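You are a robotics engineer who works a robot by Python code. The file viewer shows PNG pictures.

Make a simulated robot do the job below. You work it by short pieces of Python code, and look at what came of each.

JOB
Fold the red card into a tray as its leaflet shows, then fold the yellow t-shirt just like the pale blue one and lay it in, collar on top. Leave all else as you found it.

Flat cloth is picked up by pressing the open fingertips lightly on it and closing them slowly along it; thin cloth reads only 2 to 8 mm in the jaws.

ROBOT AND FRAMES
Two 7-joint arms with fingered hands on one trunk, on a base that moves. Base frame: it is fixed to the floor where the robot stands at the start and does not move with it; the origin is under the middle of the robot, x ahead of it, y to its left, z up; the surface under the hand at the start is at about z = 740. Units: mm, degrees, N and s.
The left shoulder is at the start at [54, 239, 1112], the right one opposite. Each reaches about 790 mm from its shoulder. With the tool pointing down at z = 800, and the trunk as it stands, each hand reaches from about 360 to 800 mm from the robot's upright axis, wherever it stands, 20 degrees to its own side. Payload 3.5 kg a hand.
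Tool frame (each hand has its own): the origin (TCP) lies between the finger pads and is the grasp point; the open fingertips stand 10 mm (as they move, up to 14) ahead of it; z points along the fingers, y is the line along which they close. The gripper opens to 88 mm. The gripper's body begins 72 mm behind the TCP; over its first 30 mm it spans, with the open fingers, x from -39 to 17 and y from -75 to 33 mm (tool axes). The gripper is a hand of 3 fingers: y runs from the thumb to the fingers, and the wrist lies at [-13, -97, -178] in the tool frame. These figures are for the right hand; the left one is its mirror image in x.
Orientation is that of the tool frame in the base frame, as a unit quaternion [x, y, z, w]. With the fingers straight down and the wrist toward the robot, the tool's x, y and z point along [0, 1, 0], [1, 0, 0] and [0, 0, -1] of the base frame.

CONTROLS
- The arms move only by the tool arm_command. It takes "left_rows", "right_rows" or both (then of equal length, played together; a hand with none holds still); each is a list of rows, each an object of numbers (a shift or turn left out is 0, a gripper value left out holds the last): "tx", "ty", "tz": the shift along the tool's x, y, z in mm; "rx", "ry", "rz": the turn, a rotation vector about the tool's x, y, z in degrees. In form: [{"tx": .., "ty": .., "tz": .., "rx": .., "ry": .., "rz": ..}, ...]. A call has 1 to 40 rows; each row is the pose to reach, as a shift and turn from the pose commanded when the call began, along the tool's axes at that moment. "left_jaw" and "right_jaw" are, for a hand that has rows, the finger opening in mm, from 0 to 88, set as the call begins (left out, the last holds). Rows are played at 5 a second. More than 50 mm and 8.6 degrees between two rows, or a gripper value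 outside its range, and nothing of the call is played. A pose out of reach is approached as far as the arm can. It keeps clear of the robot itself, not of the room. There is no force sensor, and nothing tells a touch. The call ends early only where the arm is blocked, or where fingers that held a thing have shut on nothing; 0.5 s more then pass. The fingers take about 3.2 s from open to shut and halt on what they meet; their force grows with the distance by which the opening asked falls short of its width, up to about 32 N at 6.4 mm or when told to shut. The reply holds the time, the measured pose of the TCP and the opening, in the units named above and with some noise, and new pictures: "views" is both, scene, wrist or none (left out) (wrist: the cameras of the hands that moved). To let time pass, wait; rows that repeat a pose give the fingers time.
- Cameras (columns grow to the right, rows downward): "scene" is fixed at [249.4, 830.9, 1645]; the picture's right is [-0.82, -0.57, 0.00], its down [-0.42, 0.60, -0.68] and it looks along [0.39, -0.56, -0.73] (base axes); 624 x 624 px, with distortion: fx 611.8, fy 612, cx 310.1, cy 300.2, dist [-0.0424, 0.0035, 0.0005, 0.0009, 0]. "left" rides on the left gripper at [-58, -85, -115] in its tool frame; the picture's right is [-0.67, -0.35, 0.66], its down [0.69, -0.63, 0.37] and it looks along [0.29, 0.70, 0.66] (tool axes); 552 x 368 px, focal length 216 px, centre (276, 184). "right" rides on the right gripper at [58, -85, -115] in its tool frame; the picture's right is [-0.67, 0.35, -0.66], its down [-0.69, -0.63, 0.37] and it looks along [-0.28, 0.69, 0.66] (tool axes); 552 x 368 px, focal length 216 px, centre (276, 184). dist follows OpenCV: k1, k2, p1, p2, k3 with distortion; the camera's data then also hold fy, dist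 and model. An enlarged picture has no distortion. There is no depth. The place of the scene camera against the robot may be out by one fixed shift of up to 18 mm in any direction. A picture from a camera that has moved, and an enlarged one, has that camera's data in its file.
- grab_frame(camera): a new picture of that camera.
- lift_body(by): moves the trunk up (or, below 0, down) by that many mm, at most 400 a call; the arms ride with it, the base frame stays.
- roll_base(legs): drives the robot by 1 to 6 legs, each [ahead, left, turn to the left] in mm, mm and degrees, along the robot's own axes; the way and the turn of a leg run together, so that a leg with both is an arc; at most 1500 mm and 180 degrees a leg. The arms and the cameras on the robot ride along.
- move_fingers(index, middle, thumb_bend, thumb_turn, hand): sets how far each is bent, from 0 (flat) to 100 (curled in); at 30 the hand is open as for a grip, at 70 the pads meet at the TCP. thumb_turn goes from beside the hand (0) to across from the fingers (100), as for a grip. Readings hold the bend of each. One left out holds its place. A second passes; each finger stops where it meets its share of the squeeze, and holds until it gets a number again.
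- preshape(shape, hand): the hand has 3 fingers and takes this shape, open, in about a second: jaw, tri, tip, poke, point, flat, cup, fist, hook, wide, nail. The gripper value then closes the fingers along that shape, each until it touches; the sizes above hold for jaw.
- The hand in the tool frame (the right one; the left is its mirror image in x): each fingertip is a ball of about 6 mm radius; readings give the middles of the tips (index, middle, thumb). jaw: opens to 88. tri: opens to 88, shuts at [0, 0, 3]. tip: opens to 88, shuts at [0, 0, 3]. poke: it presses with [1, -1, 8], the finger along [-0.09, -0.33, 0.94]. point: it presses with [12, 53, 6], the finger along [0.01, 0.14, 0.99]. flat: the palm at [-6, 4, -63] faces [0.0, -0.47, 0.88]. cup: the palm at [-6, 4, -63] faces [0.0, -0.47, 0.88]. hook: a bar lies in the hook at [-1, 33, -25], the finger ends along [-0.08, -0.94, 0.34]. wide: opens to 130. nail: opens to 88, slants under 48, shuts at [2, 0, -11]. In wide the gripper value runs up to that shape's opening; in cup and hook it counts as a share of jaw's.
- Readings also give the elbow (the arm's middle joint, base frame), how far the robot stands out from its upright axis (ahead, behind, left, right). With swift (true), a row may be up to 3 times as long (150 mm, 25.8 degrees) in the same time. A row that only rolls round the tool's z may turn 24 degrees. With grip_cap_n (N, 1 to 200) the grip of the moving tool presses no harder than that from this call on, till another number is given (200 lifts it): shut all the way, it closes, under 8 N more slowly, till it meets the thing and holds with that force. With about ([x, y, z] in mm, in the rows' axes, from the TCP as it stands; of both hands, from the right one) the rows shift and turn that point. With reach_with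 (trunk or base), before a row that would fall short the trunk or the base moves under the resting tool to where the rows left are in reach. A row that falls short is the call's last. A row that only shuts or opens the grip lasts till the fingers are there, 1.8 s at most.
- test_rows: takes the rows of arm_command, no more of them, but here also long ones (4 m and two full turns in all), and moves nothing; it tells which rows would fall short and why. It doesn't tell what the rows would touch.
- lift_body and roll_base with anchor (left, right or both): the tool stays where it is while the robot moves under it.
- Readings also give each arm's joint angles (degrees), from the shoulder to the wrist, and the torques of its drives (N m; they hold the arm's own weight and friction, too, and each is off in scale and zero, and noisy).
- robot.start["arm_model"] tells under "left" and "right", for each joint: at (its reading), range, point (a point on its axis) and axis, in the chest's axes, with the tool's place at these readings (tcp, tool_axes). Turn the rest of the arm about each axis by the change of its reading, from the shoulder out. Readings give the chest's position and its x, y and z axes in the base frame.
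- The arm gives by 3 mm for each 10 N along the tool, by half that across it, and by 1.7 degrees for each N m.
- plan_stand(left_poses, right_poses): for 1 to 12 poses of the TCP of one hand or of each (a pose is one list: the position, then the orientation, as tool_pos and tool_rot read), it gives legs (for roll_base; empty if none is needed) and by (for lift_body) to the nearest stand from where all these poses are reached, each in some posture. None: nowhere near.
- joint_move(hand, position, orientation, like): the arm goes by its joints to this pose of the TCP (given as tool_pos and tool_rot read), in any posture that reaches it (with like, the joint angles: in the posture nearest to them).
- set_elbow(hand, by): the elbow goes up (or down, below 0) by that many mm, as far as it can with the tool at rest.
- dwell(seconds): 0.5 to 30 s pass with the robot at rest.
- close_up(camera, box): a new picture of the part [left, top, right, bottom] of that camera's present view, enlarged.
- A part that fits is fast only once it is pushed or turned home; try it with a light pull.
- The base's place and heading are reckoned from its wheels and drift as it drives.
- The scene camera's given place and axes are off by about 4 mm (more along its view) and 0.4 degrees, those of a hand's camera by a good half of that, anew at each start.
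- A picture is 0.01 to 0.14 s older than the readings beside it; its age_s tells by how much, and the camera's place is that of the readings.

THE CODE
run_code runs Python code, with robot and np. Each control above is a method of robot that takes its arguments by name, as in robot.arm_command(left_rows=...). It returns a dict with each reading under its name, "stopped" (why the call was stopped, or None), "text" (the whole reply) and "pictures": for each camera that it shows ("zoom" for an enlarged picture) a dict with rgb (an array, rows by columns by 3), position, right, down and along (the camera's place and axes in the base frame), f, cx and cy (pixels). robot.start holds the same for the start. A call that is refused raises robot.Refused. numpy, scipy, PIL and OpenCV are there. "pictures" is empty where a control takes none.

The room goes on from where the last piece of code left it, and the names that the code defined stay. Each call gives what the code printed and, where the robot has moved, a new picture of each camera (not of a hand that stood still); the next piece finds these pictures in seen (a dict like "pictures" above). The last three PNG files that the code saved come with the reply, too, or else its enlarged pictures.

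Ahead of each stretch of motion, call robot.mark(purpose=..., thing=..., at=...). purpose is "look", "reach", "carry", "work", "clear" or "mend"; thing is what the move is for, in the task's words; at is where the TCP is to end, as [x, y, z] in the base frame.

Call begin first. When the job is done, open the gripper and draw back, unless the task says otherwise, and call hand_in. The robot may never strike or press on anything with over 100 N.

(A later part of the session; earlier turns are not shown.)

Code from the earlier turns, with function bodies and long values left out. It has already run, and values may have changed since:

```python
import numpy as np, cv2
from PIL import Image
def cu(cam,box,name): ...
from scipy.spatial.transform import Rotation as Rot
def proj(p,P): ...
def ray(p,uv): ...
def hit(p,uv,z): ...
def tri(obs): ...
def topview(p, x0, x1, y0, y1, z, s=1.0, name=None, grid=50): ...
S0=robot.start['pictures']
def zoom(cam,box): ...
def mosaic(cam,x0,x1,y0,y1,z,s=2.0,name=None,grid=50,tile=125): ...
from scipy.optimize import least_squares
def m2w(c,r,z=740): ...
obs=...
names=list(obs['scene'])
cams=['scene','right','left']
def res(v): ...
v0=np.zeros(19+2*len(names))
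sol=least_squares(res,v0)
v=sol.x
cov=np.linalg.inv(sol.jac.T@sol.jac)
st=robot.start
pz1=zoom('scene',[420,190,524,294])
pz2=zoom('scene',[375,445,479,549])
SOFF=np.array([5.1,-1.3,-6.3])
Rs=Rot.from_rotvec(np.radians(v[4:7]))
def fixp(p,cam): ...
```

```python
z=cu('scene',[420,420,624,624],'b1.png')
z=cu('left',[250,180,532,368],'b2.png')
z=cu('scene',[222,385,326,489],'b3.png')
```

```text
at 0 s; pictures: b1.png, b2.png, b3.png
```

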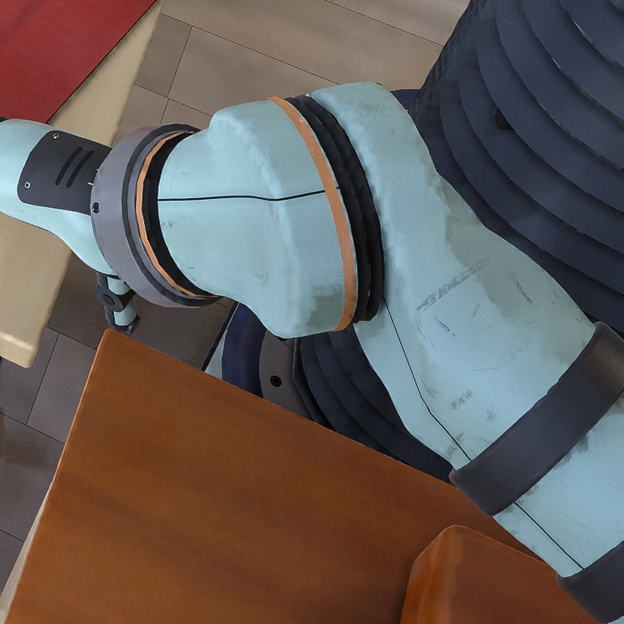

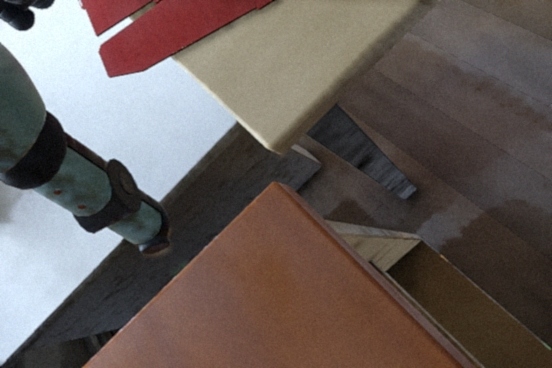

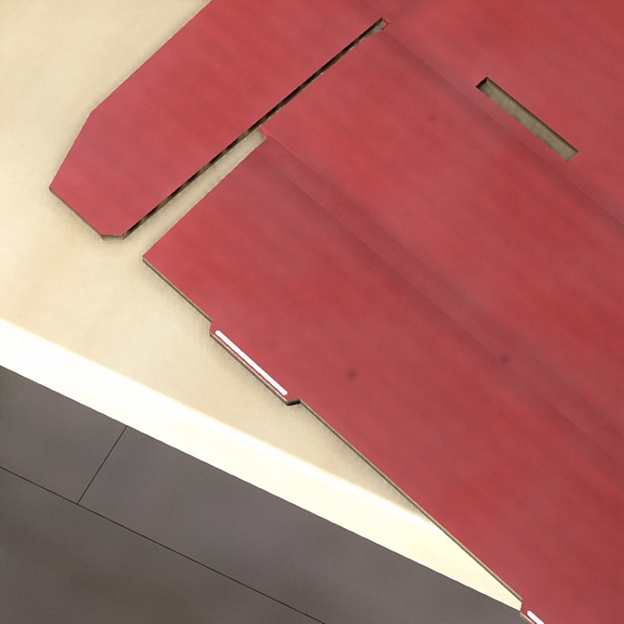

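```python
Sc=fixp(S0['scene'],'scene'); L0=S0['left']; R0=S0['right']
print('cabinet corner',tri([(Sc,(455,531)),(L0,(391,272))]))
print('table corner',tri([(Sc,(430,539)),(L0,(391,256))]))
# white table edge: scene line (0,384)-(357,566); left: edge line
for z in (740,650,600,550,500,450,400):
    print(z,hit(Sc,(357,566),z),hit(Sc,(0,384),z),'| left',hit(L0,(371,242),z),hit(L0,(252,366),z))
for z in (740,):
    print('table', hit(Sc,(430,539),z),hit(Sc,(130,396),z),hit(Sc,(478,410),z),hit(Sc,(530,240),z),hit(Sc,(338,140),z))
print('shelf',[hit(Sc,(137,396),740)])
for z in (900,950,1000,1050): print(z,hit(Sc,(102,378),z),hit(Sc,(376,68),z))
AM=robot.start['arm_model']
def fk(hand,q,chest_p,chest_ax,allpts=False):
    m=AM[hand]; Rm=np.eye(3); t=np.zeros(3); pts=[];axs=[]
    for i in range(7):
        a=np.array(m['axis'][i]); a=a/np.linalg.norm(a); p=np.array(m['point'][i])
        pts.append(Rm@p+t); axs.append(Rm@a)
        Ri=Rot.from_rotvec(a*np.radians(q[i]-m['at'][i])).as_matrix()
        t=Rm@(p-Ri@p)+t; Rm=Rm@Ri
    pos=Rm@np.array(m['tcp'])+t; Rt=Rm@np.array(m['tool_axes']).T
    C=np.array(chest_ax).T
    if allpts: return C@pos+chest_p, C@Rt, np.array(pts)@C.T+chest_p, np.array(axs)@C.T
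    return C@pos+chest_p, C@Rt
for h in('left','right'):
    r=fk(h,st[h+'_joint angles'],np.array(st['chest position']),st['chest axes'],True); print(r[0]);print(r[1]);print(r[2]);print(r[3])
```

```text
cabinet corner (array([286.26, 429.63, 792.62]), [1.5931902563160476, 1.5931902563158107])
table corner (array([313.41, 430.95, 726.02]), [0.7576647676669402, 0.7576647676668645])
740 [379.83 532.29 740.  ] [1073.88  631.38  740.  ] | left [332.56 435.6  740.  ] [301.1  648.64 740.  ]
650 [392.38 502.52 650.  ] [1155.94  611.53  650.  ] | left [364.38 450.53 650.  ] [321.25 742.51 650.  ]
600 [399.35 485.98 600.  ] [1201.52  600.5   600.  ] | left [382.05 458.83 600.  ] [332.45 794.66 600.  ]
550 [406.32 469.44 550.  ] [1247.11  589.47  550.  ] | left [399.72 467.13 550.  ] [343.65 846.81 550.  ]
500 [413.29 452.9  500.  ] [1292.7   578.45  500.  ] | left [417.4  475.42 500.  ] [354.85 898.96 500.  ]
450 [420.27 436.36 450.  ] [1338.28  567.42  450.  ] | left [435.07 483.72 450.  ] [366.05 951.11 450.  ]
400 [427.24 419.81 400.  ] [1383.87  556.39  400.  ] | left [452.75 492.01 400.  ] [ 377.24 1003.26  400.  ]
table [311.81 437.37 740.  ] [861.85 513.1  740.  ] [347.89 189.3  740.  ] [ 437.47 -287.1   740.  ] [1006.75 -378.61  740.  ]
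shelf [array([851.71, 505.96, 740.  ])]
900 [811.38 571.07 900.  ] [ 977.6  -503.74  900.  ]
950 [773.69 588.57 950.  ] [ 928.65 -413.49  950.  ]
1000 [ 735.99  606.07 1000.  ] [ 879.71 -323.24 1000.  ]
1050 [ 698.3   623.57 1050.  ] [ 830.76 -232.99 1050.  ]
[329.1  451.15 871.48]
[[-0.  1.  0.]
 [ 1.  0.  0.]
 [ 0.  0. -1.]]
[[  63.97  172.99 1107.37]
 [  53.84  239.4  1112.39]
 [  14.58  317.23 1088.41]
 [ -50.86  510.78 1029.3 ]
 [  44.95  513.84 1030.36]
 [ 231.87  463.7  1049.14]
 [ 265.09  463.74 1005.23]]
[[-0.05 -0.96 -0.29]
 [ 0.73  0.16 -0.67]
 [ 0.43 -0.86  0.27]
 [ 0.02 -0.29 -0.96]
 [-0.96  0.26 -0.1 ]
 [-0.72 -0.69  0.09]
 [-0.6  -0.    0.8 ]]
[462.85  49.94 937.79]
[[ 0.  1.  0.]
 [ 1. -0. -0.]
 [-0.  0. -1.]]
[[  64.06 -173.01 1107.36]
 [  85.75 -231.36 1133.23]
 [ 168.14 -235.31 1170.24]
 [ 366.3  -218.39 1245.89]
 [ 384.27 -131.49 1209.36]
 [ 365.58   37.57 1115.47]
 [ 398.78   37.54 1071.54]]
[[ 0.05 -0.96  0.29]
 [ 0.39 -0.25 -0.89]
 [ 0.91 -0.04  0.41]
 [-0.35  0.42  0.83]
 [-0.1   0.87 -0.48]
 [-0.39  0.02 -0.92]
 [ 0.6  -0.   -0.8 ]]
at 0 s; pictures: none, as the robot has not moved
```

```python
for z in (750,700,600,500,400,200,0):
    print(z,[hit(L0,uv,z).round() for uv in [(463,300),(445,318),(418,292),(551,350),(457,275),(430,236)]])
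print('cab edges',hit(L0,(293,367),793),hit(L0,(495,367),793),hit(Sc,(420,624),793),hit(Sc,(562,578),793))
for z in (793,850,900,950): print(hit(Sc,(568,592),z))
z=cu('left',[380,230,552,368],'b1.png')
z=cu('right',[150,0,420,180],'b2.png')
z=cu('scene',[440,250,624,560],'b3.png')
```

```text
750 [array([255., 407., 750.]), array([252., 426., 750.]), array([274., 429., 750.]), array([216., 390., 750.]), array([270., 397., 750.]), array([303., 390., 750.])]
700 [array([257., 410., 700.]), array([253., 433., 700.]), array([280., 437., 700.]), array([209., 389., 700.]), array([275., 398., 700.]), array([315., 389., 700.])]
600 [array([261., 415., 600.]), array([255., 446., 600.]), array([291., 451., 600.]), array([196., 386., 600.]), array([285., 399., 600.]), array([339., 386., 600.])]
500 [array([265., 420., 500.]), array([257., 459., 500.]), array([303., 466., 500.]), array([183., 384., 500.]), array([295., 399., 500.]), array([363., 384., 500.])]
400 [array([268., 425., 400.]), array([259., 472., 400.]), array([315., 481., 400.]), array([169., 381., 400.]), array([304., 400., 400.]), array([387., 382., 400.])]
200 [array([276., 435., 200.]), array([263., 499., 200.]), array([338., 510., 200.]), array([143., 377., 200.]), array([324., 402., 200.]), array([435., 377., 200.])]
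0 [array([283., 445.,   0.]), array([267., 525.,   0.]), array([361., 539.,   0.]), array([116., 372.,   0.]), array([344., 404.,   0.]), array([483., 372.,   0.])]
cab edges [271.16 545.99 793.  ] [224.09 416.79 793.  ] [267.53 566.07 793.  ] [137.08 407.55 793.  ]
[124.12 420.61 793.  ]
[132.91 448.17 850.  ]
[140.62 472.35 900.  ]
[148.33 496.53 950.  ]
at 0 s; pictures: b1.png, b2.png, b3.png
```

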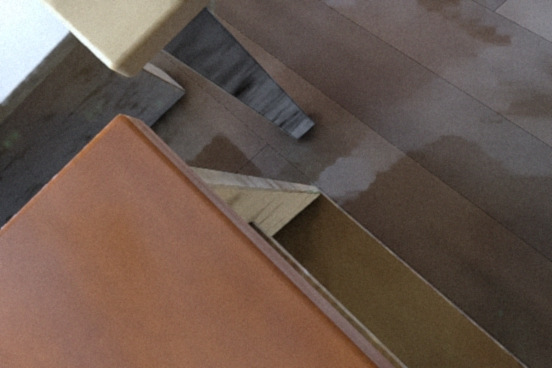

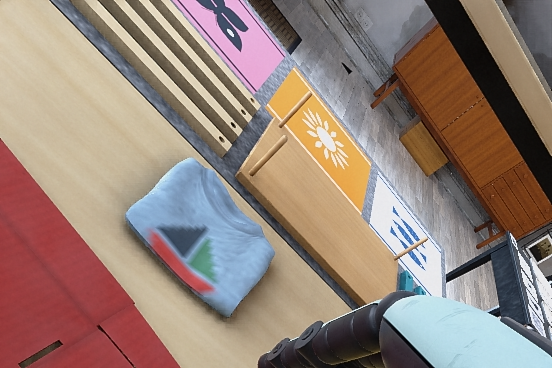

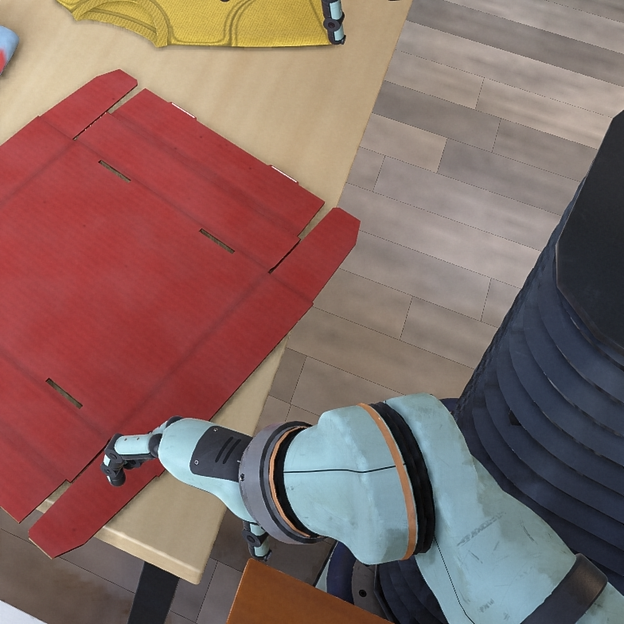

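```python
import time
ZT=738.5
CARD=dict(c=np.array([516.6,249.5]),a=-8.8)
def cw(w,u,h):
    a=np.radians(CARD['a']); c=CARD['c']
    return np.array([c[0]+w*np.cos(a)-u*np.sin(a),c[1]+w*np.sin(a)+u*np.cos(a),ZT+h])
def wc(P):
    a=np.radians(CARD['a']); d=np.asarray(P)[:2]-CARD['c']
    return np.array([d[0]*np.cos(a)+d[1]*np.sin(a),-d[0]*np.sin(a)+d[1]*np.cos(a),P[2]-ZT])
RD=Rot.from_matrix(np.array([[0,1,0],[1,0,0],[0,0,-1.]]).T)
def ori(yaw,pitch=0,roll=0):
    # yaw: base heading of tool y; pitch>0: fingers point forward (along tool y); roll about heading
    return Rot.from_euler('z',yaw,degrees=True)*Rot.from_euler('x',roll,degrees=True)*Rot.from_euler('y',-pitch,degrees=True)*RD
def co(yaw,pitch=0,roll=0): return ori(yaw+CARD['a'],pitch,roll)
print(ori(0,30).as_matrix())
def _rod(a,t):
    K=np.array([[0,-a[2],a[1]],[a[2],0,-a[0]],[-a[1],a[0],0]]); return np.eye(3)+np.sin(t)*K+(1-np.cos(t))*K@K
_AX={h:np.array(AM[h]['axis'])/np.linalg.norm(AM[h]['axis'],axis=1)[:,None] for h in AM}
_PT={h:np.array(AM[h]['point']) for h in AM}
def fkc(h,q):
    m=AM[h]; Rm=np.eye(3); t=np.zeros(3); pts=np.zeros((7,3));axs=np.zeros((7,3))
    for i in range(7):
        a=_AX[h][i]; p=_PT[h][i]; pts[i]=Rm@p+t; axs[i]=Rm@a
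        Ri=_rod(a,np.radians(q[i]-m['at'][i])); t=Rm@(p-Ri@p)+t; Rm=Rm@Ri
    return Rm@np.array(m['tcp'])+t, Rm@np.array(m['tool_axes']).T,pts,axs
def ik(h,P,R,cp,C,q0,it=60):
    Pc=C.T@(P-cp); Rc=C.T@R.as_matrix(); q=np.array(q0,float); rg=np.array(AM[h]['range']); mid=rg.mean(1); hw=(rg[:,1]-rg[:,0])/2
    for k in range(it):
        p,Rt,pts,axs=fkc(h,q)
        e=np.r_[(Pc-p)/200,Rot.from_matrix(Rc@Rt.T).as_rotvec()]
        J=np.r_[np.cross(axs,p-pts).T/200,axs.T]
        Ji=J.T@np.linalg.inv(J@J.T+0.002*np.eye(6))
        g=-((q-mid)/hw)**5*0.15*(k<it-10)
        dq=Ji@e+(np.eye(7)-Ji@J)@g
        q=np.clip(q+np.degrees(dq)*min(1,0.4/(np.abs(dq).max()+1e-9)),rg[:,0],rg[:,1])
        if k>12 and np.abs(dq).max()<2e-3: break
    p,Rt,pts,axs=fkc(h,q)
    err=np.linalg.norm(Pc-p)+200*np.linalg.norm(Rot.from_matrix(Rc@Rt.T).as_rotvec())
    return q,err,np.minimum(q-rg[:,0],rg[:,1]-q).min(),C@pts[3]+cp
CP0=np.array(st['chest position']); C0=np.array(st['chest axes']).T
def chest(x,y,hd,dz=0,dx=0):
    Rz=Rot.from_euler('z',hd,degrees=True).as_matrix()
    return Rz@(CP0+[dx,0,dz])+[x,y,0],Rz@C0
LP=[(-135,40,10,0),(135,40,10,0),(-80,190,20,0),(80,190,20,0),(0,190,10,-90),(0,90,100,-90),(0,113,20,-90),(0,60,0,-45)]
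RP=[(0,-65,0,45),(-80,-190,20,20),(80,-190,20,20),(0,-80,20,20),(0,-190,10,90),(0,-90,100,90),(0,-113,20,90)]
t0=time.time()
for stance in [(0,0,0),(100,0,10),(130,20,5),(130,20,15),(160,40,10)]:
    cp,C=chest(*stance); print(stance)
    for h,PP in(('left',LP),('right',RP)):
        out=[]
        for (w,u,z,yw) in PP:
            q,err,mg,el=ik(h,cw(w,u,z),co(yw),cp,C,[20,30,0,90,0,0,0] if 0 else st[h+'_joint angles'])
            out.append('%d/%d(e%d)'%(err,mg,q[3]))
        print('  ',h,out)
print(time.time()-t0)
print(robot.plan_stand(left_poses=[list(cw(w,u,z))+list(co(yw).as_quat()) for w,u,z,yw in LP],right_poses=[list(cw(w,u,z))+list(co(yw).as_quat()) for w,u,z,yw in RP])['text'])
```

```text
[[ 0.    0.87  0.5 ]
 [ 1.    0.    0.  ]
 [ 0.    0.5  -0.87]]
(0, 0, 0)
   left ['0/16(e127)', '0/63(e67)', '0/44(e99)', '0/61(e63)', '18/0(e2)', '0/25(e66)', '0/37(e50)', '0/59(e84)']
   right ['0/21(e59)', '0/11(e103)', '0/23(e75)', '0/19(e63)', '0/10(e79)', '148/0(e65)', '0/6(e63)']
(100, 0, 10)
   left ['0/6(e137)', '0/57(e86)', '0/32(e111)', '0/61(e82)', '0/32(e53)', '0/24(e86)', '0/32(e74)', '0/44(e99)']
   right ['0/7(e93)', '0/10(e121)', '0/3(e108)', '0/21(e93)', '0/13(e113)', '0/33(e104)', '0/21(e101)']
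(130, 20, 5)
   left ['0/0(e144)', '0/43(e100)', '0/23(e120)', '0/46(e97)', '0/29(e73)', '0/26(e100)', '0/34(e89)', '0/32(e111)']
   right ['0/5(e96)', '0/8(e124)', '0/2(e111)', '0/20(e97)', '0/10(e116)', '0/32(e107)', '0/18(e104)']
(130, 20, 15)
   left ['0/4(e139)', '0/54(e89)', '0/28(e115)', '0/55(e88)', '0/31(e61)', '0/27(e91)', '0/34(e79)', '0/40(e103)']
   right ['0/0(e105)', '0/9(e129)', '11/0(e120)', '0/18(e105)', '0/2(e125)', '0/21(e118)', '0/8(e114)']
(160, 40, 10)
   left ['27/0(e144)', '0/40(e103)', '0/18(e125)', '0/41(e102)', '0/31(e80)', '0/29(e105)', '0/36(e95)', '0/28(e115)']
   right ['3/0(e108)', '0/8(e131)', '17/0(e122)', '0/17(e108)', '0/0(e127)', '0/17(e121)', '0/5(e117)']
0.6877410411834717
legs: [[75.0, 150.0, 0.0]]
by: 0.0
at 0 s; pictures: scene
```

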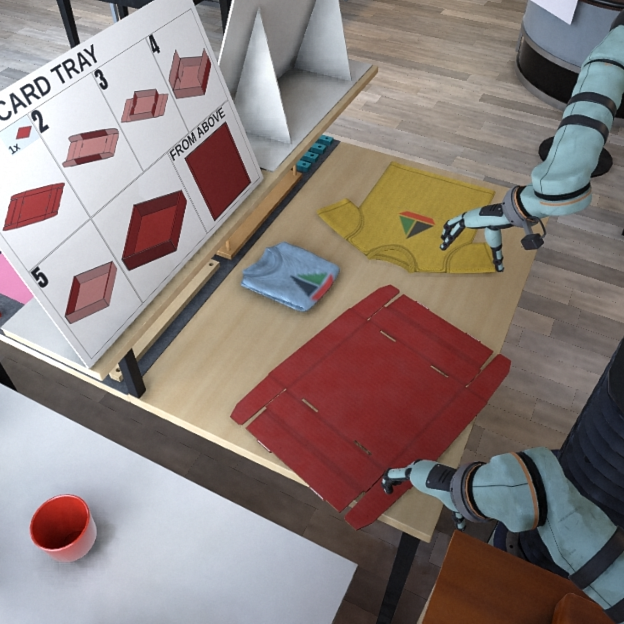

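```python
for z in (100,200,300): print(z,hit(Sc,(487,540),z).round(),hit(Sc,(497,520),z).round(),hit(Sc,(552,450),z).round())
rng=np.random.default_rng(0)
def best_ik(h,P,R,cp,C,n=14):
    rg=np.array(AM[h]['range']); sols=[]
    for i in range(n):
        q0=rg[:,0]+(rg[:,1]-rg[:,0])*(0.15+0.7*rng.random(7))
        q,err,mg,el=ik(h,P,R,cp,C,q0,100)
        if err<1: sols.append((mg,q,el))
    sols.sort(key=lambda s:-s[0]); return sols
cp,C=chest(70,30,5)
for pose in RP:
    s=best_ik('right',cw(*pose[:3]),co(pose[3]),cp,C)
    print(pose)
    last=[]
    for mg,q,el in s:
        if all(np.abs(q-l).max()>60 for l in last): print('   ',round(mg),q.round(),el.round()); last.append(q)
```

```text
100 [232.  78. 100.] [232.  15. 100.] [ 186. -263.  100.]
200 [234. 127. 200.] [234.  68. 200.] [ 191. -192.  200.]
300 [235. 176. 300.] [235. 121. 300.] [ 195. -121.  300.]
(0, -65, 0, 45)
    38 [ 73.  15. -82.  90.  49. -77.  92.] [ 439. -164.  973.]
    9 [ 103.   11. -115.   90. -155.   54.  -90.] [ 463.  -96. 1107.]
(-80, -190, 20, 20)
    23 [  14.    1.  -50.  121.   15. -118.   79.] [ 188. -179.  807.]
    4 [ 121.    4. -128.  122. -160.   77.  -42.] [ 433.  -42. 1185.]
(80, -190, 20, 20)
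    42 [  44.   19.  -46.  102.   40. -103.   86.] [ 356. -236.  875.]
    6 [ 106.   28. -121.  103. -158.   63.  -75.] [ 479. -178. 1147.]
    6 [  46.   22.  -49.  102.  158.  103. -154.] [ 368. -244.  886.]
    5 [ 23. -18. -13. 101. 129.  96. 161.] [227. -88. 835.]
(0, -80, 20, 20)
    31 [  62.    8.  -69.   92.   49. -109.  115.] [ 403. -148.  924.]
    23 [ 116.    2. -123.   91. -141.   62.  -66.] [ 437.  -41. 1158.]
(0, -190, 10, 90)
    39 [ 36.  22. -37. 105.  74. -89.   3.] [ 324. -264.  858.]
    29 [  99.   38. -118.  106.   43.  -15.   56.] [ 477. -240. 1129.]
    26 [  96.   40. -115.  106. -138.   18. -142.] [ 475. -250. 1118.]
    19 [  45.   33.  -51.  106. -145.   73.  147.] [ 369. -298.  904.]
    5 [ 21. -18.  -4. 104. 154. 123.  77.] [220. -94. 831.]
(0, -90, 100, 90)
    46 [ 83.  31. -76.  98.  84. -56.  26.] [ 470. -221. 1049.]
    19 [ 125.   21. -128.   98. -109.    1. -131.] [ 451. -117. 1234.]
    19 [ 125.   20. -128.   98.   23.   -0.   98.] [ 449. -115. 1236.]
    15 [  65.   22.  -54.   98. -145.   80.  157.] [ 432. -210.  958.]
    2 [ 39. -21. -11.  96. 151. 126.  94.] [284. -56. 870.]
(0, -113, 20, 90)
    49 [ 65.  28. -68.  95.  75. -60.  17.] [ 431. -238.  961.]
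    29 [ 104.   25. -118.   95. -129.   13. -136.] [ 478. -165. 1137.]
    22 [ 110.   22. -125.   95.   29.   -8.   83.] [ 474. -142. 1157.]
    17 [  54.   22.  -55.   95. -147.   73.  152.] [ 397. -228.  913.]
at 0 s; pictures: none, as the robot has not moved
```

```python
zc=cu('scene',[520,520,624,624],'b1.png')
for pose in LP:
    cp,C=chest(60,20,3)
    q,err,mg,el=ik('left',cw(*pose[:3]),co(pose[3]),cp,C,st['left_joint angles'])
    print(pose,round(err),round(mg),q.round(),el.round())
```

```text
(-135, 40, 10, 0) 0 7 [ -8.  53. -14. 137.  44. -74.  53.] [ 57. 496. 923.]
(135, 40, 10, 0) 0 60 [ 46.  42. -37.  84.  56. -68.  47.] [308. 429. 935.]
(-80, 190, 20, 0) 0 33 [ -2.  64.  -3. 111.  70. -57.  26.] [ 94. 534. 974.]
(80, 190, 20, 0) 0 62 [ 35.  56. -25.  82.  73. -60.  22.] [248. 496. 961.]
(0, 190, 10, -90) 0 34 [  45.   50.  -19.   52.  130. -119.  -66.] [296. 467. 966.]
(0, 90, 100, -90) 0 26 [  47.   62.  -31.   85.  138. -104.  -47.] [ 279.  503. 1010.]
(0, 113, 20, -90) 0 34 [  42.   53.  -27.   73.  130. -106.  -57.] [276. 480. 963.]
(0, 60, 0, -45) 0 45 [ 28.  58. -29.  99.  95. -63. -16.] [216. 504. 951.]
at 0 s; pictures: b1.png
```

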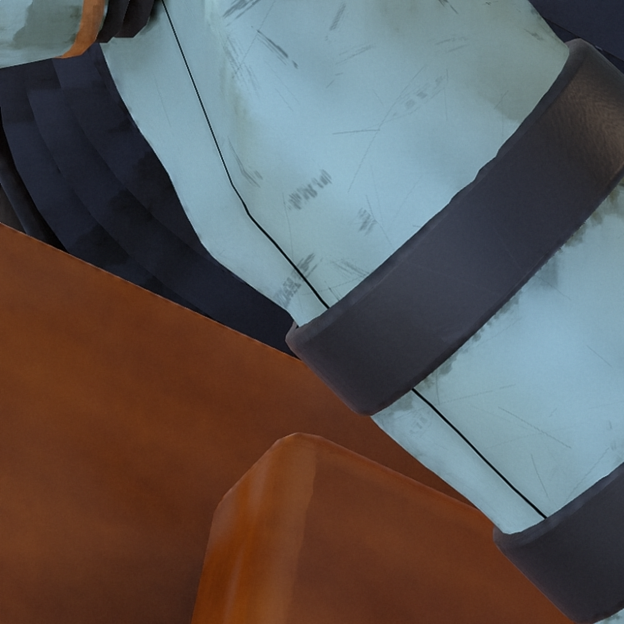

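```python
from scipy.spatial.transform import Slerp
LAST={'r':robot.start}
CMD={h:(np.array(st[h+'_tool_pos']),Rot.from_quat(st[h+'_tool_rot'])) for h in('left','right')}
def meas(h,r=None):
    r=r or LAST['r']; return np.array(r[h+'_tool_pos']),Rot.from_quat(r[h+'_tool_rot'])
def upd(r):
    d=dict(LAST['r']); d.update({k:v for k,v in r.items()}); LAST['r']=d; return r
def sync(*hs):
    for h in (hs or ('left','right')): CMD[h]=meas(h)
def tips(h):
    P,R=meas(h); return P+R.apply(np.array(LAST['r'][h+'_fingertips']))
def show(hs=('left','right')):
    r=LAST['r']; print('t',r['t'],'stopped',r.get('stopped'))
    for h in hs:
        P,R=meas(h); dP=P-CMD[h][0]; dR=np.degrees((R*CMD[h][1].inv()).as_rotvec())
        print(h,'pos',P.round(1),'card',wc(P).round(1),'dev',dP.round(1),dR.round(1),'w',r[h+'_gripper_width'],'bend',r[h+'_bend'],'elb',r[h+'_elbow'])
        print('    q',np.round(r[h+'_joint angles']),'tq',r[h+'_joint torques'],'tips',r[h+'_fingertips'])
def path(h,wps,step=30,rstep=7,start=None):
    # wps: (P,R[,step]) ; straight pieces
    P0,R0_=start or CMD[h]; out=[]
    for wp in wps:
        P,R=np.asarray(wp[0],float),(wp[1] if wp[1] is not None else R0_); s=wp[2] if len(wp)>2 else step
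        ang=np.degrees((R*R0_.inv()).magnitude())
        n=max(1,int(np.ceil(np.linalg.norm(P-P0)/s-1e-6)),int(np.ceil(ang/rstep-1e-6)))
        sl=Slerp([0,1],Rot.concatenate([R0_,R]))
        for i in range(1,n+1): out.append((P0+(P-P0)*i/n,sl(i/n)))
        P0,R0_=P,R
    return out
def rows_of(h,poses):
    P0,R0_=CMD[h]; rows=[]
    for P,R in poses:
        t=R0_.inv().apply(P-P0); rv=np.degrees((R0_.inv()*R).as_rotvec())
        rows.append(dict(tx=float(t[0]),ty=float(t[1]),tz=float(t[2]),rx=float(rv[0]),ry=float(rv[1]),rz=float(rv[2])))
    return rows
def stretch(poses,n,start):
    if len(poses)==n: return poses
    Ps=np.array([start[0]]+[p for p,_ in poses]); sl=Slerp(np.arange(len(Ps)),Rot.concatenate([start[1]]+[r for _,r in poses]))
    ts=np.linspace(0,len(poses),n+1)[1:]
    return [(np.array([np.interp(t,np.arange(len(Ps)),Ps[:,k]) for k in range(3)]),sl(min(t,len(poses)))) for t in ts]
def play(left=None,right=None,test=False,**kw):
    pl={h:p for h,p in(('left',left),('right',right)) if p}
    n=max(len(p) for p in pl.values())
    pl={h:stretch(p,n,CMD[h]) for h,p in pl.items()}
    if test:
        r=robot.test_rows(**{h+'_rows':rows_of(h,p[:: max(1,int(np.ceil(n/39)))]+p[-1:]) for h,p in pl.items()}); print(r['text']); return r
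    for i in range(0,n,40):
        r=upd(robot.arm_command(**{h+'_rows':rows_of(h,p[i:i+40]) for h,p in pl.items()},**kw))
        for h,p in pl.items(): CMD[h]=p[min(i+39,n-1)]
        if r['stopped']:
            print('STOPPED',r['text']); sync(*pl); break
    return r
def simq(h,poses,q0=None,cp=None,C=None):
    r=LAST['r']; cp=np.array(r['chest position']) if cp is None else cp; C=np.array(r['chest axes']).T if C is None else C
    q=np.array(r[h+'_joint angles']) if q0 is None else q0; out=[]
    for P,R in poses:
        q,err,mg,el=ik(h,P,R,cp,C,q,9); out.append((q,err,mg,el))
    return out
cp,C=chest(65,0,0)
Pl,Rl=CMD['left']
for yw in (0,-25):
    ps=path('left',[(cw(-135,50,8),co(yw)),(cw(-60,50,55),co(yw)),(cw(135,50,8),co(yw))],start=(Pl+[65,0,0],Rl),step=50)
    for q,err,mg,el in simq('left',ps,cp=cp,C=C)[::2]: print(yw,q.round(),round(err),round(mg),el.round())
q1,err,mg,el=ik('right',cw(0,-65,130),co(45),cp,C,[73,15,-82,90,49,-77,92]); print(q1,err,mg,el)
q0=np.array(st['right_joint angles'])
for t in np.linspace(0,1,11):
    p,Rt,pts,_=fk('right',q0+(q1-q0)*t,cp,C.T,True); print(p.round(),Rt[:,2].round(2),(p+Rt@[58,-85,-115]).round(),pts[3].round())
```

```text
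0 [-30.  62.  27. 134.  74. -69.  39.] 0 10 [  20.  506. 1010.]
0 [-22.  54.   8. 137.  56. -69.  43.] 0 7 [ 31. 485. 957.]
0 [ -9.  51.  -2. 134.  54. -77.  47.] 0 10 [ 81. 475. 922.]
0 [  9.  51.  -8. 124.  59. -83.  50.] 0 20 [164. 469. 911.]
0 [ 23.  45. -14. 107.  57. -81.  45.] 0 37 [230. 438. 899.]
0 [ 36.  39. -19.  87.  55. -74.  37.] 0 57 [293. 399. 902.]
-25 [-30.  62.  30. 132.  80. -67.  31.] 0 12 [  19.  508. 1015.]
-25 [-25.  60.  16. 132.  75. -62.  19.] 0 12 [ 32. 501. 987.]
-25 [-17.  56.   1. 129.  72. -59.   6.] 0 15 [ 52. 491. 955.]
-25 [  1.  62.  -4. 125.  79. -69.  17.] 0 19 [136. 504. 959.]
-25 [ 18.  55. -13. 109.  79. -70.  14.] 0 35 [207. 478. 935.]
-25 [ 32.  47. -19.  90.  78. -70.   6.] 0 54 [273. 438. 923.]
[ 87.5    9.1  -72.36  89.09  67.88 -87.88  89.52] 0.013429287089608586 32.09734685976642 [ 437.   -169.4  1044.29]
[528.  50. 938.] [ 0. -0. -1.] [ 443.  108. 1053.] [ 431. -218. 1246.]
[464. 107. 916.] [-0.32  0.33 -0.89] [ 437.  134. 1065.] [ 438. -213. 1227.]
[409. 166. 928.] [-0.5   0.65 -0.57] [ 448.  150. 1076.] [ 443. -207. 1207.]
[382. 221. 966.] [-0.42  0.89 -0.18] [ 468.  154. 1076.] [ 448. -202. 1186.]
[ 389.  263. 1011.] [-0.1   0.99  0.12] [ 484.  151. 1058.] [ 450. -197. 1166.]
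[ 427.  286. 1042.] [0.32 0.93 0.19] [ 486.  144. 1029.] [ 451. -192. 1145.]
[ 478.  290. 1045.] [0.67 0.74 0.01] [ 471.  142. 1001.] [ 451. -187. 1125.]
[ 523.  276. 1018.] [ 0.8   0.51 -0.33] [446. 147. 983.] [ 450. -182. 1104.]
[545. 250. 970.] [ 0.67  0.28 -0.68] [422. 157. 979.] [ 447. -178. 1084.]
[539. 218. 915.] [ 0.37  0.11 -0.92] [408. 171. 981.] [ 443. -174. 1064.]
[507. 185. 869.] [-0.  0. -1.] [404. 182. 984.] [ 437. -169. 1044.]
at 0 s; pictures: none, as the robot has not moved
```

```python
robot.mark(purpose='reach',thing='red card',at=[float(x) for x in cw(0,-65,10)])
r=upd(robot.roll_base(legs=[[65,0,0]])); print(r['text'])
r=upd(robot.joint_move(hand='right',position=[float(x) for x in cw(0,-65,120)],orientation=[float(x) for x in co(45).as_quat()],like=[87,10,-72,89,68,-86,90]))
r=upd(robot.preshape(shape='nail',hand='left'))
sync(); show(); print(r['text'])
```

```text
t: 1.6
left_tool_pos: [396.8, 452.9, 869.1]
left_tool_rot: [0.707, 0.707, -0.001, 0.0]
left_gripper_width: 87.6
left_shape: jaw
left_bend: [30.0, 30.0, 30.0, 97.0]
left_fingertips: [[-4.5, 48.7, 2.8], [9.0, 49.8, 3.5], [0.4, -50.1, 0.5]]
left_joint angles: [-33.3, 63.4, 37.5, 131.7, 83.5, -70.3, 36.7]
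left_joint torques: [-2.2, 6.51, 4.78, 2.27, 0.01, 0.39, 0.01]
left_elbow: [14.0, 511.0, 1030.0]
right_tool_pos: [530.2, 51.6, 936.1]
right_tool_rot: [0.707, 0.707, -0.002, 0.001]
right_gripper_width: 87.8
right_shape: jaw
right_bend: [30.0, 30.0, 30.0, 97.0]
right_fingertips: [[5.6, 48.5, 0.9], [-9.6, 50.0, 3.2], [0.2, -49.4, 0.6]]
right_joint angles: [122.9, 29.4, -100.6, 109.1, -135.8, 84.3, -91.4]
right_joint torques: [12.57, 4.29, 4.8, -1.87, -0.33, 0.12, 0.06]
right_elbow: [432.0, -219.0, 1247.0]
trunk travel left (down, up): [-192.0, 262.0]
robot x, y, heading: [65.7, 1.3, 0.0]
stands out: [530.0, 240.0, 580.0, 300.0]
chest position: [93.6, 2.0, 1113.4]
chest axes: [[0.9829, -0.0001, -0.1842], [-0.0002, 1.0, -0.0018], [0.1842, 0.0018, 0.9829]]
t 6.6 stopped None
left pos [396.3 453.  868.8] card [-150.   182.7  130.3] dev [0. 0. 0.] [0. 0. 0.] w 88.0 bend [31.0, 92.0, 33.0, 97.0] elb [15.0, 511.0, 1030.0]
    q [-33.  64.  38. 132.  83. -70.  37.] tq [-1.57, 7.14, 4.62, 1.73, 0.03, 0.34, 0.1] tips [[-0.5, 49.2, 1.7], [7.0, -3.1, -37.9], [0.4, -50.1, 0.5]]
right pos [506.6 185.8 858.3] card [ -0.1 -64.5 119.8] dev [0. 0. 0.] [0. 0. 0.] w 87.9 bend [30.0, 30.0, 30.0, 97.0] elb [438.0, -171.0, 1045.0]
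    q [ 88.  10. -74.  90.  67. -86.  91.] tq [12.35, 1.84, 5.64, 0.94, -0.28, 0.15, -0.01] tips [[5.6, 48.5, 0.9], [-9.6, 50.0, 3.2], [0.2, -49.4, 0.6]]
t: 6.6
left_tool_pos: [396.3, 453.0, 868.8]
left_tool_rot: [0.707, 0.707, -0.001, 0.0]
left_gripper_width: 88.0
left_shape: nail
left_bend: [31.0, 92.0, 33.0, 97.0]
left_fingertips: [[-0.5, 49.2, 1.7], [7.0, -3.1, -37.9], [0.4, -50.1, 0.5]]
left_joint angles: [-33.3, 63.6, 37.5, 131.7, 83.4, -70.3, 36.9]
left_joint torques: [-1.57, 7.14, 4.62, 1.73, 0.03, 0.34, 0.1]
left_elbow: [15.0, 511.0, 1030.0]
right_tool_pos: [506.6, 185.8, 858.3]
right_tool_rot: [0.453, 0.891, 0.0, -0.001]
right_gripper_width: 87.9
right_shape: jaw
right_bend: [30.0, 30.0, 30.0, 97.0]
right_fingertips: [[5.6, 48.5, 0.9], [-9.6, 50.0, 3.2], [0.2, -49.4, 0.6]]
right_joint angles: [87.9, 9.5, -74.2, 89.5, 67.3, -86.3, 90.6]
right_joint torques: [12.35, 1.84, 5.64, 0.94, -0.28, 0.15, -0.01]
right_elbow: [438.0, -171.0, 1045.0]
trunk travel left (down, up): [-192.0, 262.0]
robot x, y, heading: [65.4, 1.3, 0.0]
stands out: [500.0, 240.0, 580.0, 300.0]
chest position: [92.7, 2.3, 1113.0]
chest axes: [[0.9829, -0.0001, -0.184], [-0.0003, 1.0, -0.0021], [0.184, 0.0021, 0.9829]]
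at 7 s; pictures: scene, right, left
```

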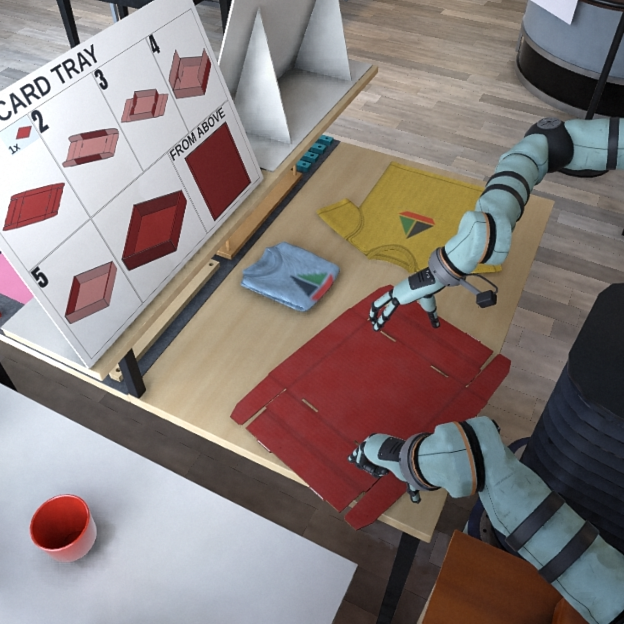

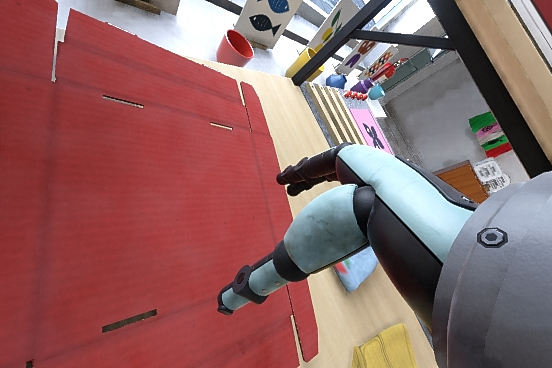

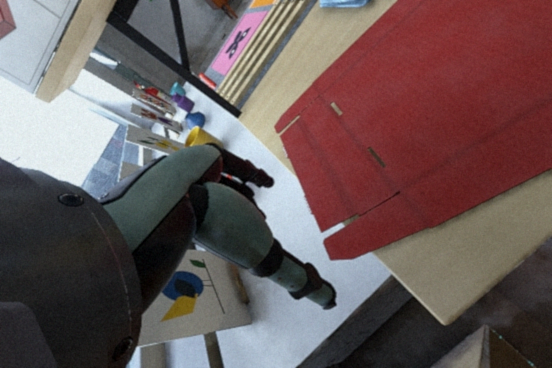

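```python
m2=mosaic('right',300,720,-20,520,740,2.5,'m2.png',tile=150)
m3=mosaic('left',300,720,-20,520,740,2.5,'m3.png',tile=150)
R1=seen['right']; L1=seen['left']; print(R1['position'],L1['position'])
```

```text
[402.8 182.3 973.3] [312.  395.9 983.2]
at 7 s; pictures: m2.png, m3.png
```

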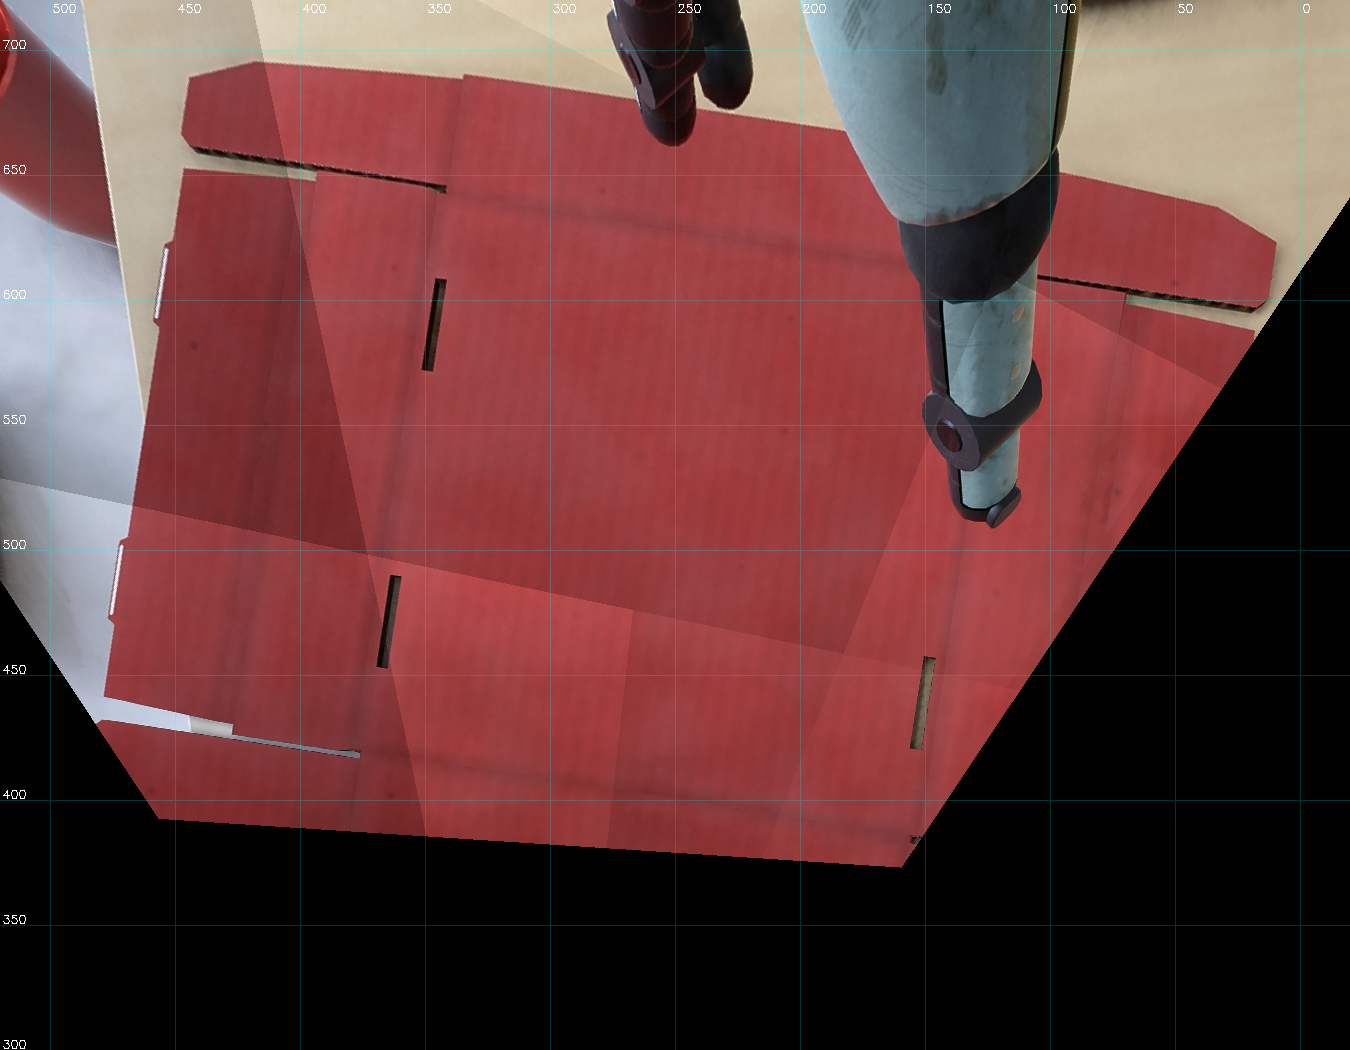

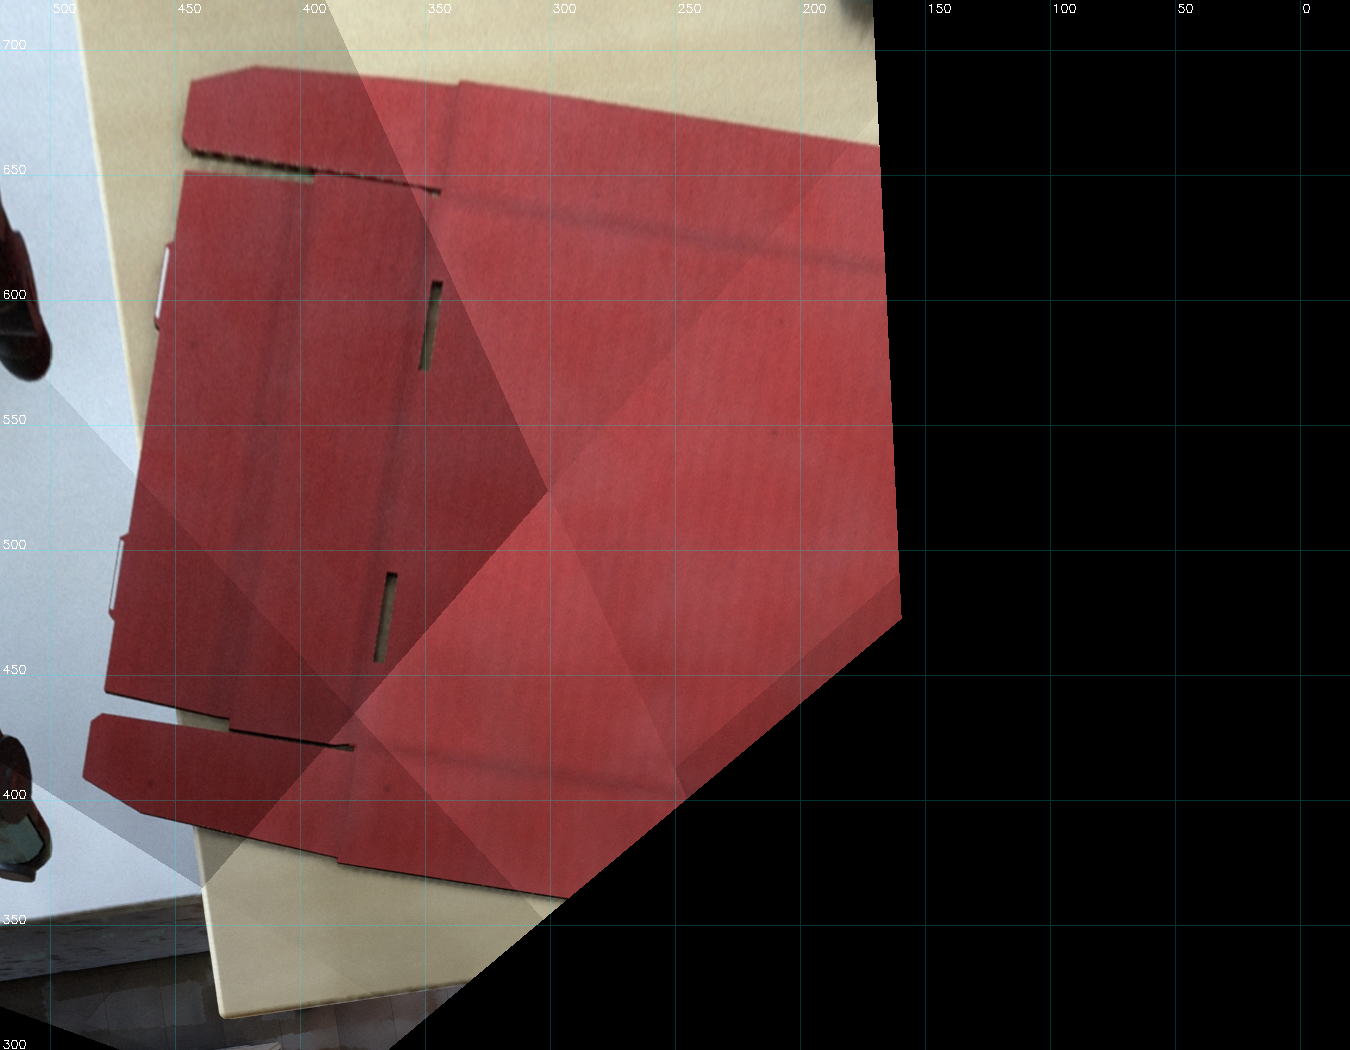

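```python
ZT=738.0
robot.mark(purpose='reach',thing='red card near long wall',at=[float(x) for x in cw(-148,35,25)])
pl=path('left',[(cw(-150,90,80),co(-15),25),(cw(-148,35,22),co(-20),18)])
pr=path('right',[(cw(0,-65,30),co(45),25),(cw(0,-65,14),co(45),8),(cw(0,-65,9),co(45),2.5)])
r=play(left=pl,right=pr,left_jaw=40); show()
z=cu('left',[200,130,380,330],'b1.png')
u=proj(fixp(S0['scene'],'scene'),meas('left')[0]); z=cu('scene',[int(u[0]-52),int(u[1]-52),int(u[0]+52),int(u[1]+52)],'b2.png')
u=proj(robot.grab_frame(camera='right')['pictures']['right'],meas('left')[0]); print(u)
```

```text
t 9.1 stopped None
left pos [375.1 305.7 760. ] card [-148.4   33.9   22. ] dev [-0.6 -1.   0. ] [ 0.1 -0.1 -0.1] w 39.9 bend [60.0, 93.0, 39.0, 100.0] elb [34.0, 482.0, 952.0]
    q [-21.  54.   2. 136.  65. -64.  17.] tq [-0.89, 6.49, 3.62, 3.6, 0.14, 0.41, 0.05] tips [[-0.1, 25.2, -10.0], [7.2, -3.0, -40.0], [-1.0, -26.7, -11.4]]
right pos [507.  184.9 751. ] card [  0.4 -65.3  13. ] dev [ 0.3 -0.4  4. ] [ 0.5 -0.5 -0.1] w 87.1 bend [30.0, 30.0, 30.0, 97.0] elb [413.0, -166.0, 985.0]
    q [ 77.   5. -82.  79.  51. -73.  87.] tq [8.45, 1.29, 2.52, 0.52, 0.43, 0.18, 0.06] tips [[5.6, 48.5, 0.9], [-9.6, 50.0, 3.2], [0.2, -49.4, 0.6]]
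[-112.14  -36.95]
at 9 s; pictures: scene, right, left, b1.png, b2.png
```

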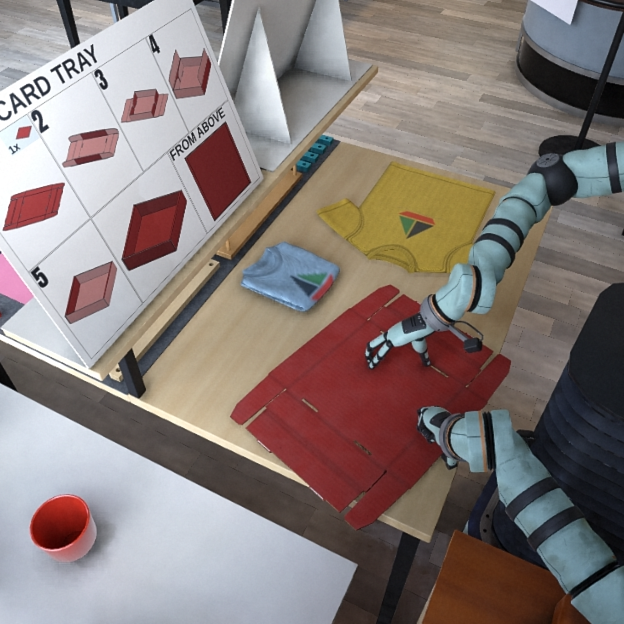

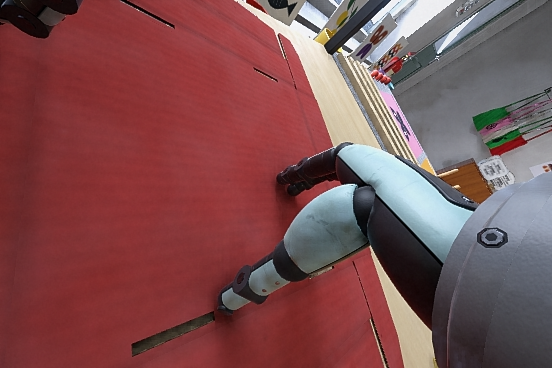

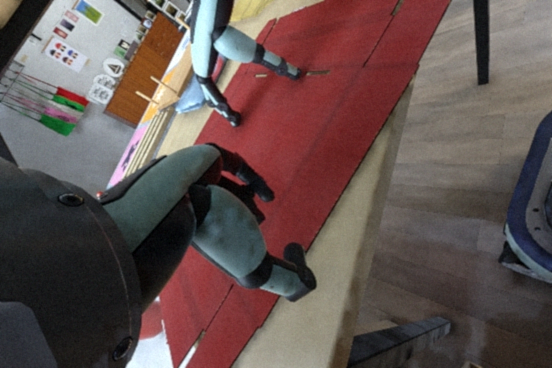

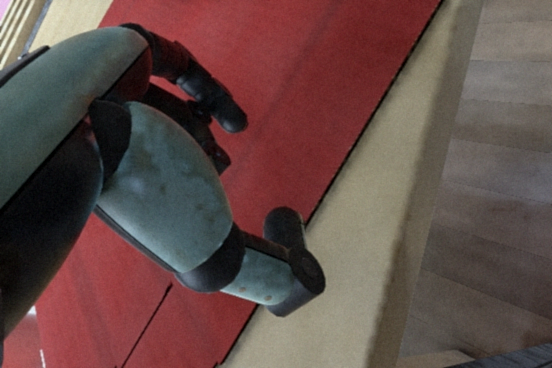

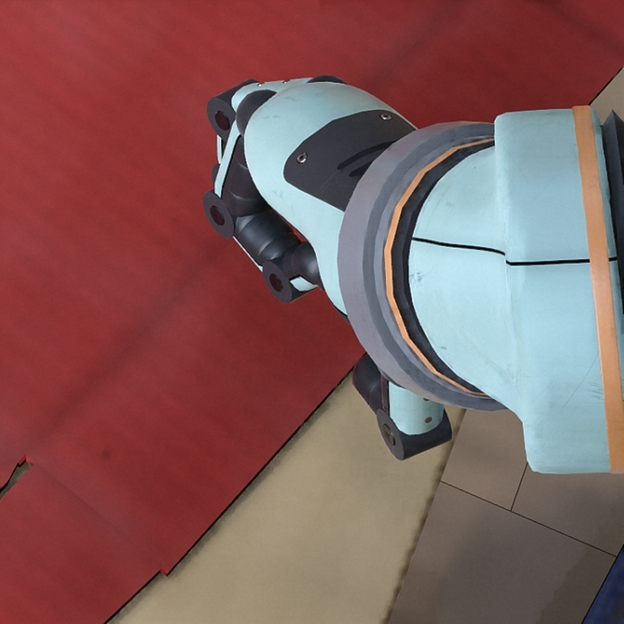

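```python
ZT=739.0
TH=np.array([-1.0,-26.7,-11.4]); IX=np.array([-0.1,25.2,-10.0])
def at(Pt,R,off): return (np.asarray(Pt)-R.apply(off),R)
def sview(P,name,size=104):
    u=proj(fixp(S0['scene'],'scene'),P); a=int(np.clip(u[0]-size/2,0,624-size)); b=int(np.clip(u[1]-size/2,0,624-size))
    return fixp(cu('scene',[a,b,a+size,b+size],name),'scene')
Rn=co(-15,8)
robot.mark(purpose='reach',thing='red card near long wall',at=[float(x) for x in at(cw(-171,43,7),Rn,TH)[0]])
pl=path('left',[at(cw(-171,43,14),Rn,TH)+(10,),at(cw(-171,43,7),Rn,TH)+(2.5,)])
r=play(left=pl); show(); print([wc(t) for t in tips('left')])
z=cu('left',[240,215,350,315],'b1.png')
z=sview(tips('left')[2],'b2.png',70)
```

```text
t 11.1 stopped None
left pos [380.3 307.1 740.9] card [-143.5   36.1    1.9] dev [ 0.1 -0.7  2.5] [0.1 0.2 0.2] w 39.9 bend [60.0, 93.0, 39.0, 100.0] elb [-0.0, 447.0, 927.0]
    q [-25.  44.   3. 134.  57. -53.   9.] tq [-1.7, 5.42, 2.83, 4.7, 0.18, 0.34, 0.13] tips [[-0.1, 25.2, -10.0], [7.2, -3.0, -40.0], [-1.0, -26.7, -11.4]]
right pos [506.9 184.8 751.6] card [  0.3 -65.4  12.6] dev [ 0.2 -0.5  4.6] [ 0.5 -0.8 -0.1] w 88.0 bend [30.0, 30.0, 30.0, 97.0] elb [414.0, -166.0, 985.0]
    q [ 77.   5. -82.  80.  51. -73.  87.] tq [8.25, 1.06, 2.39, 0.0, 0.49, 0.18, -0.01] tips [[5.6, 48.5, 0.9], [-9.3, 49.9, 3.3], [0.2, -49.4, 0.6]]
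[array([-120.71,   29.93,   15.22]), array([-149.77,   45.2 ,   41.12]), array([-170.83,   42.28,    9.57])]
at 11 s; pictures: scene, left, b1.png, b2.png
```

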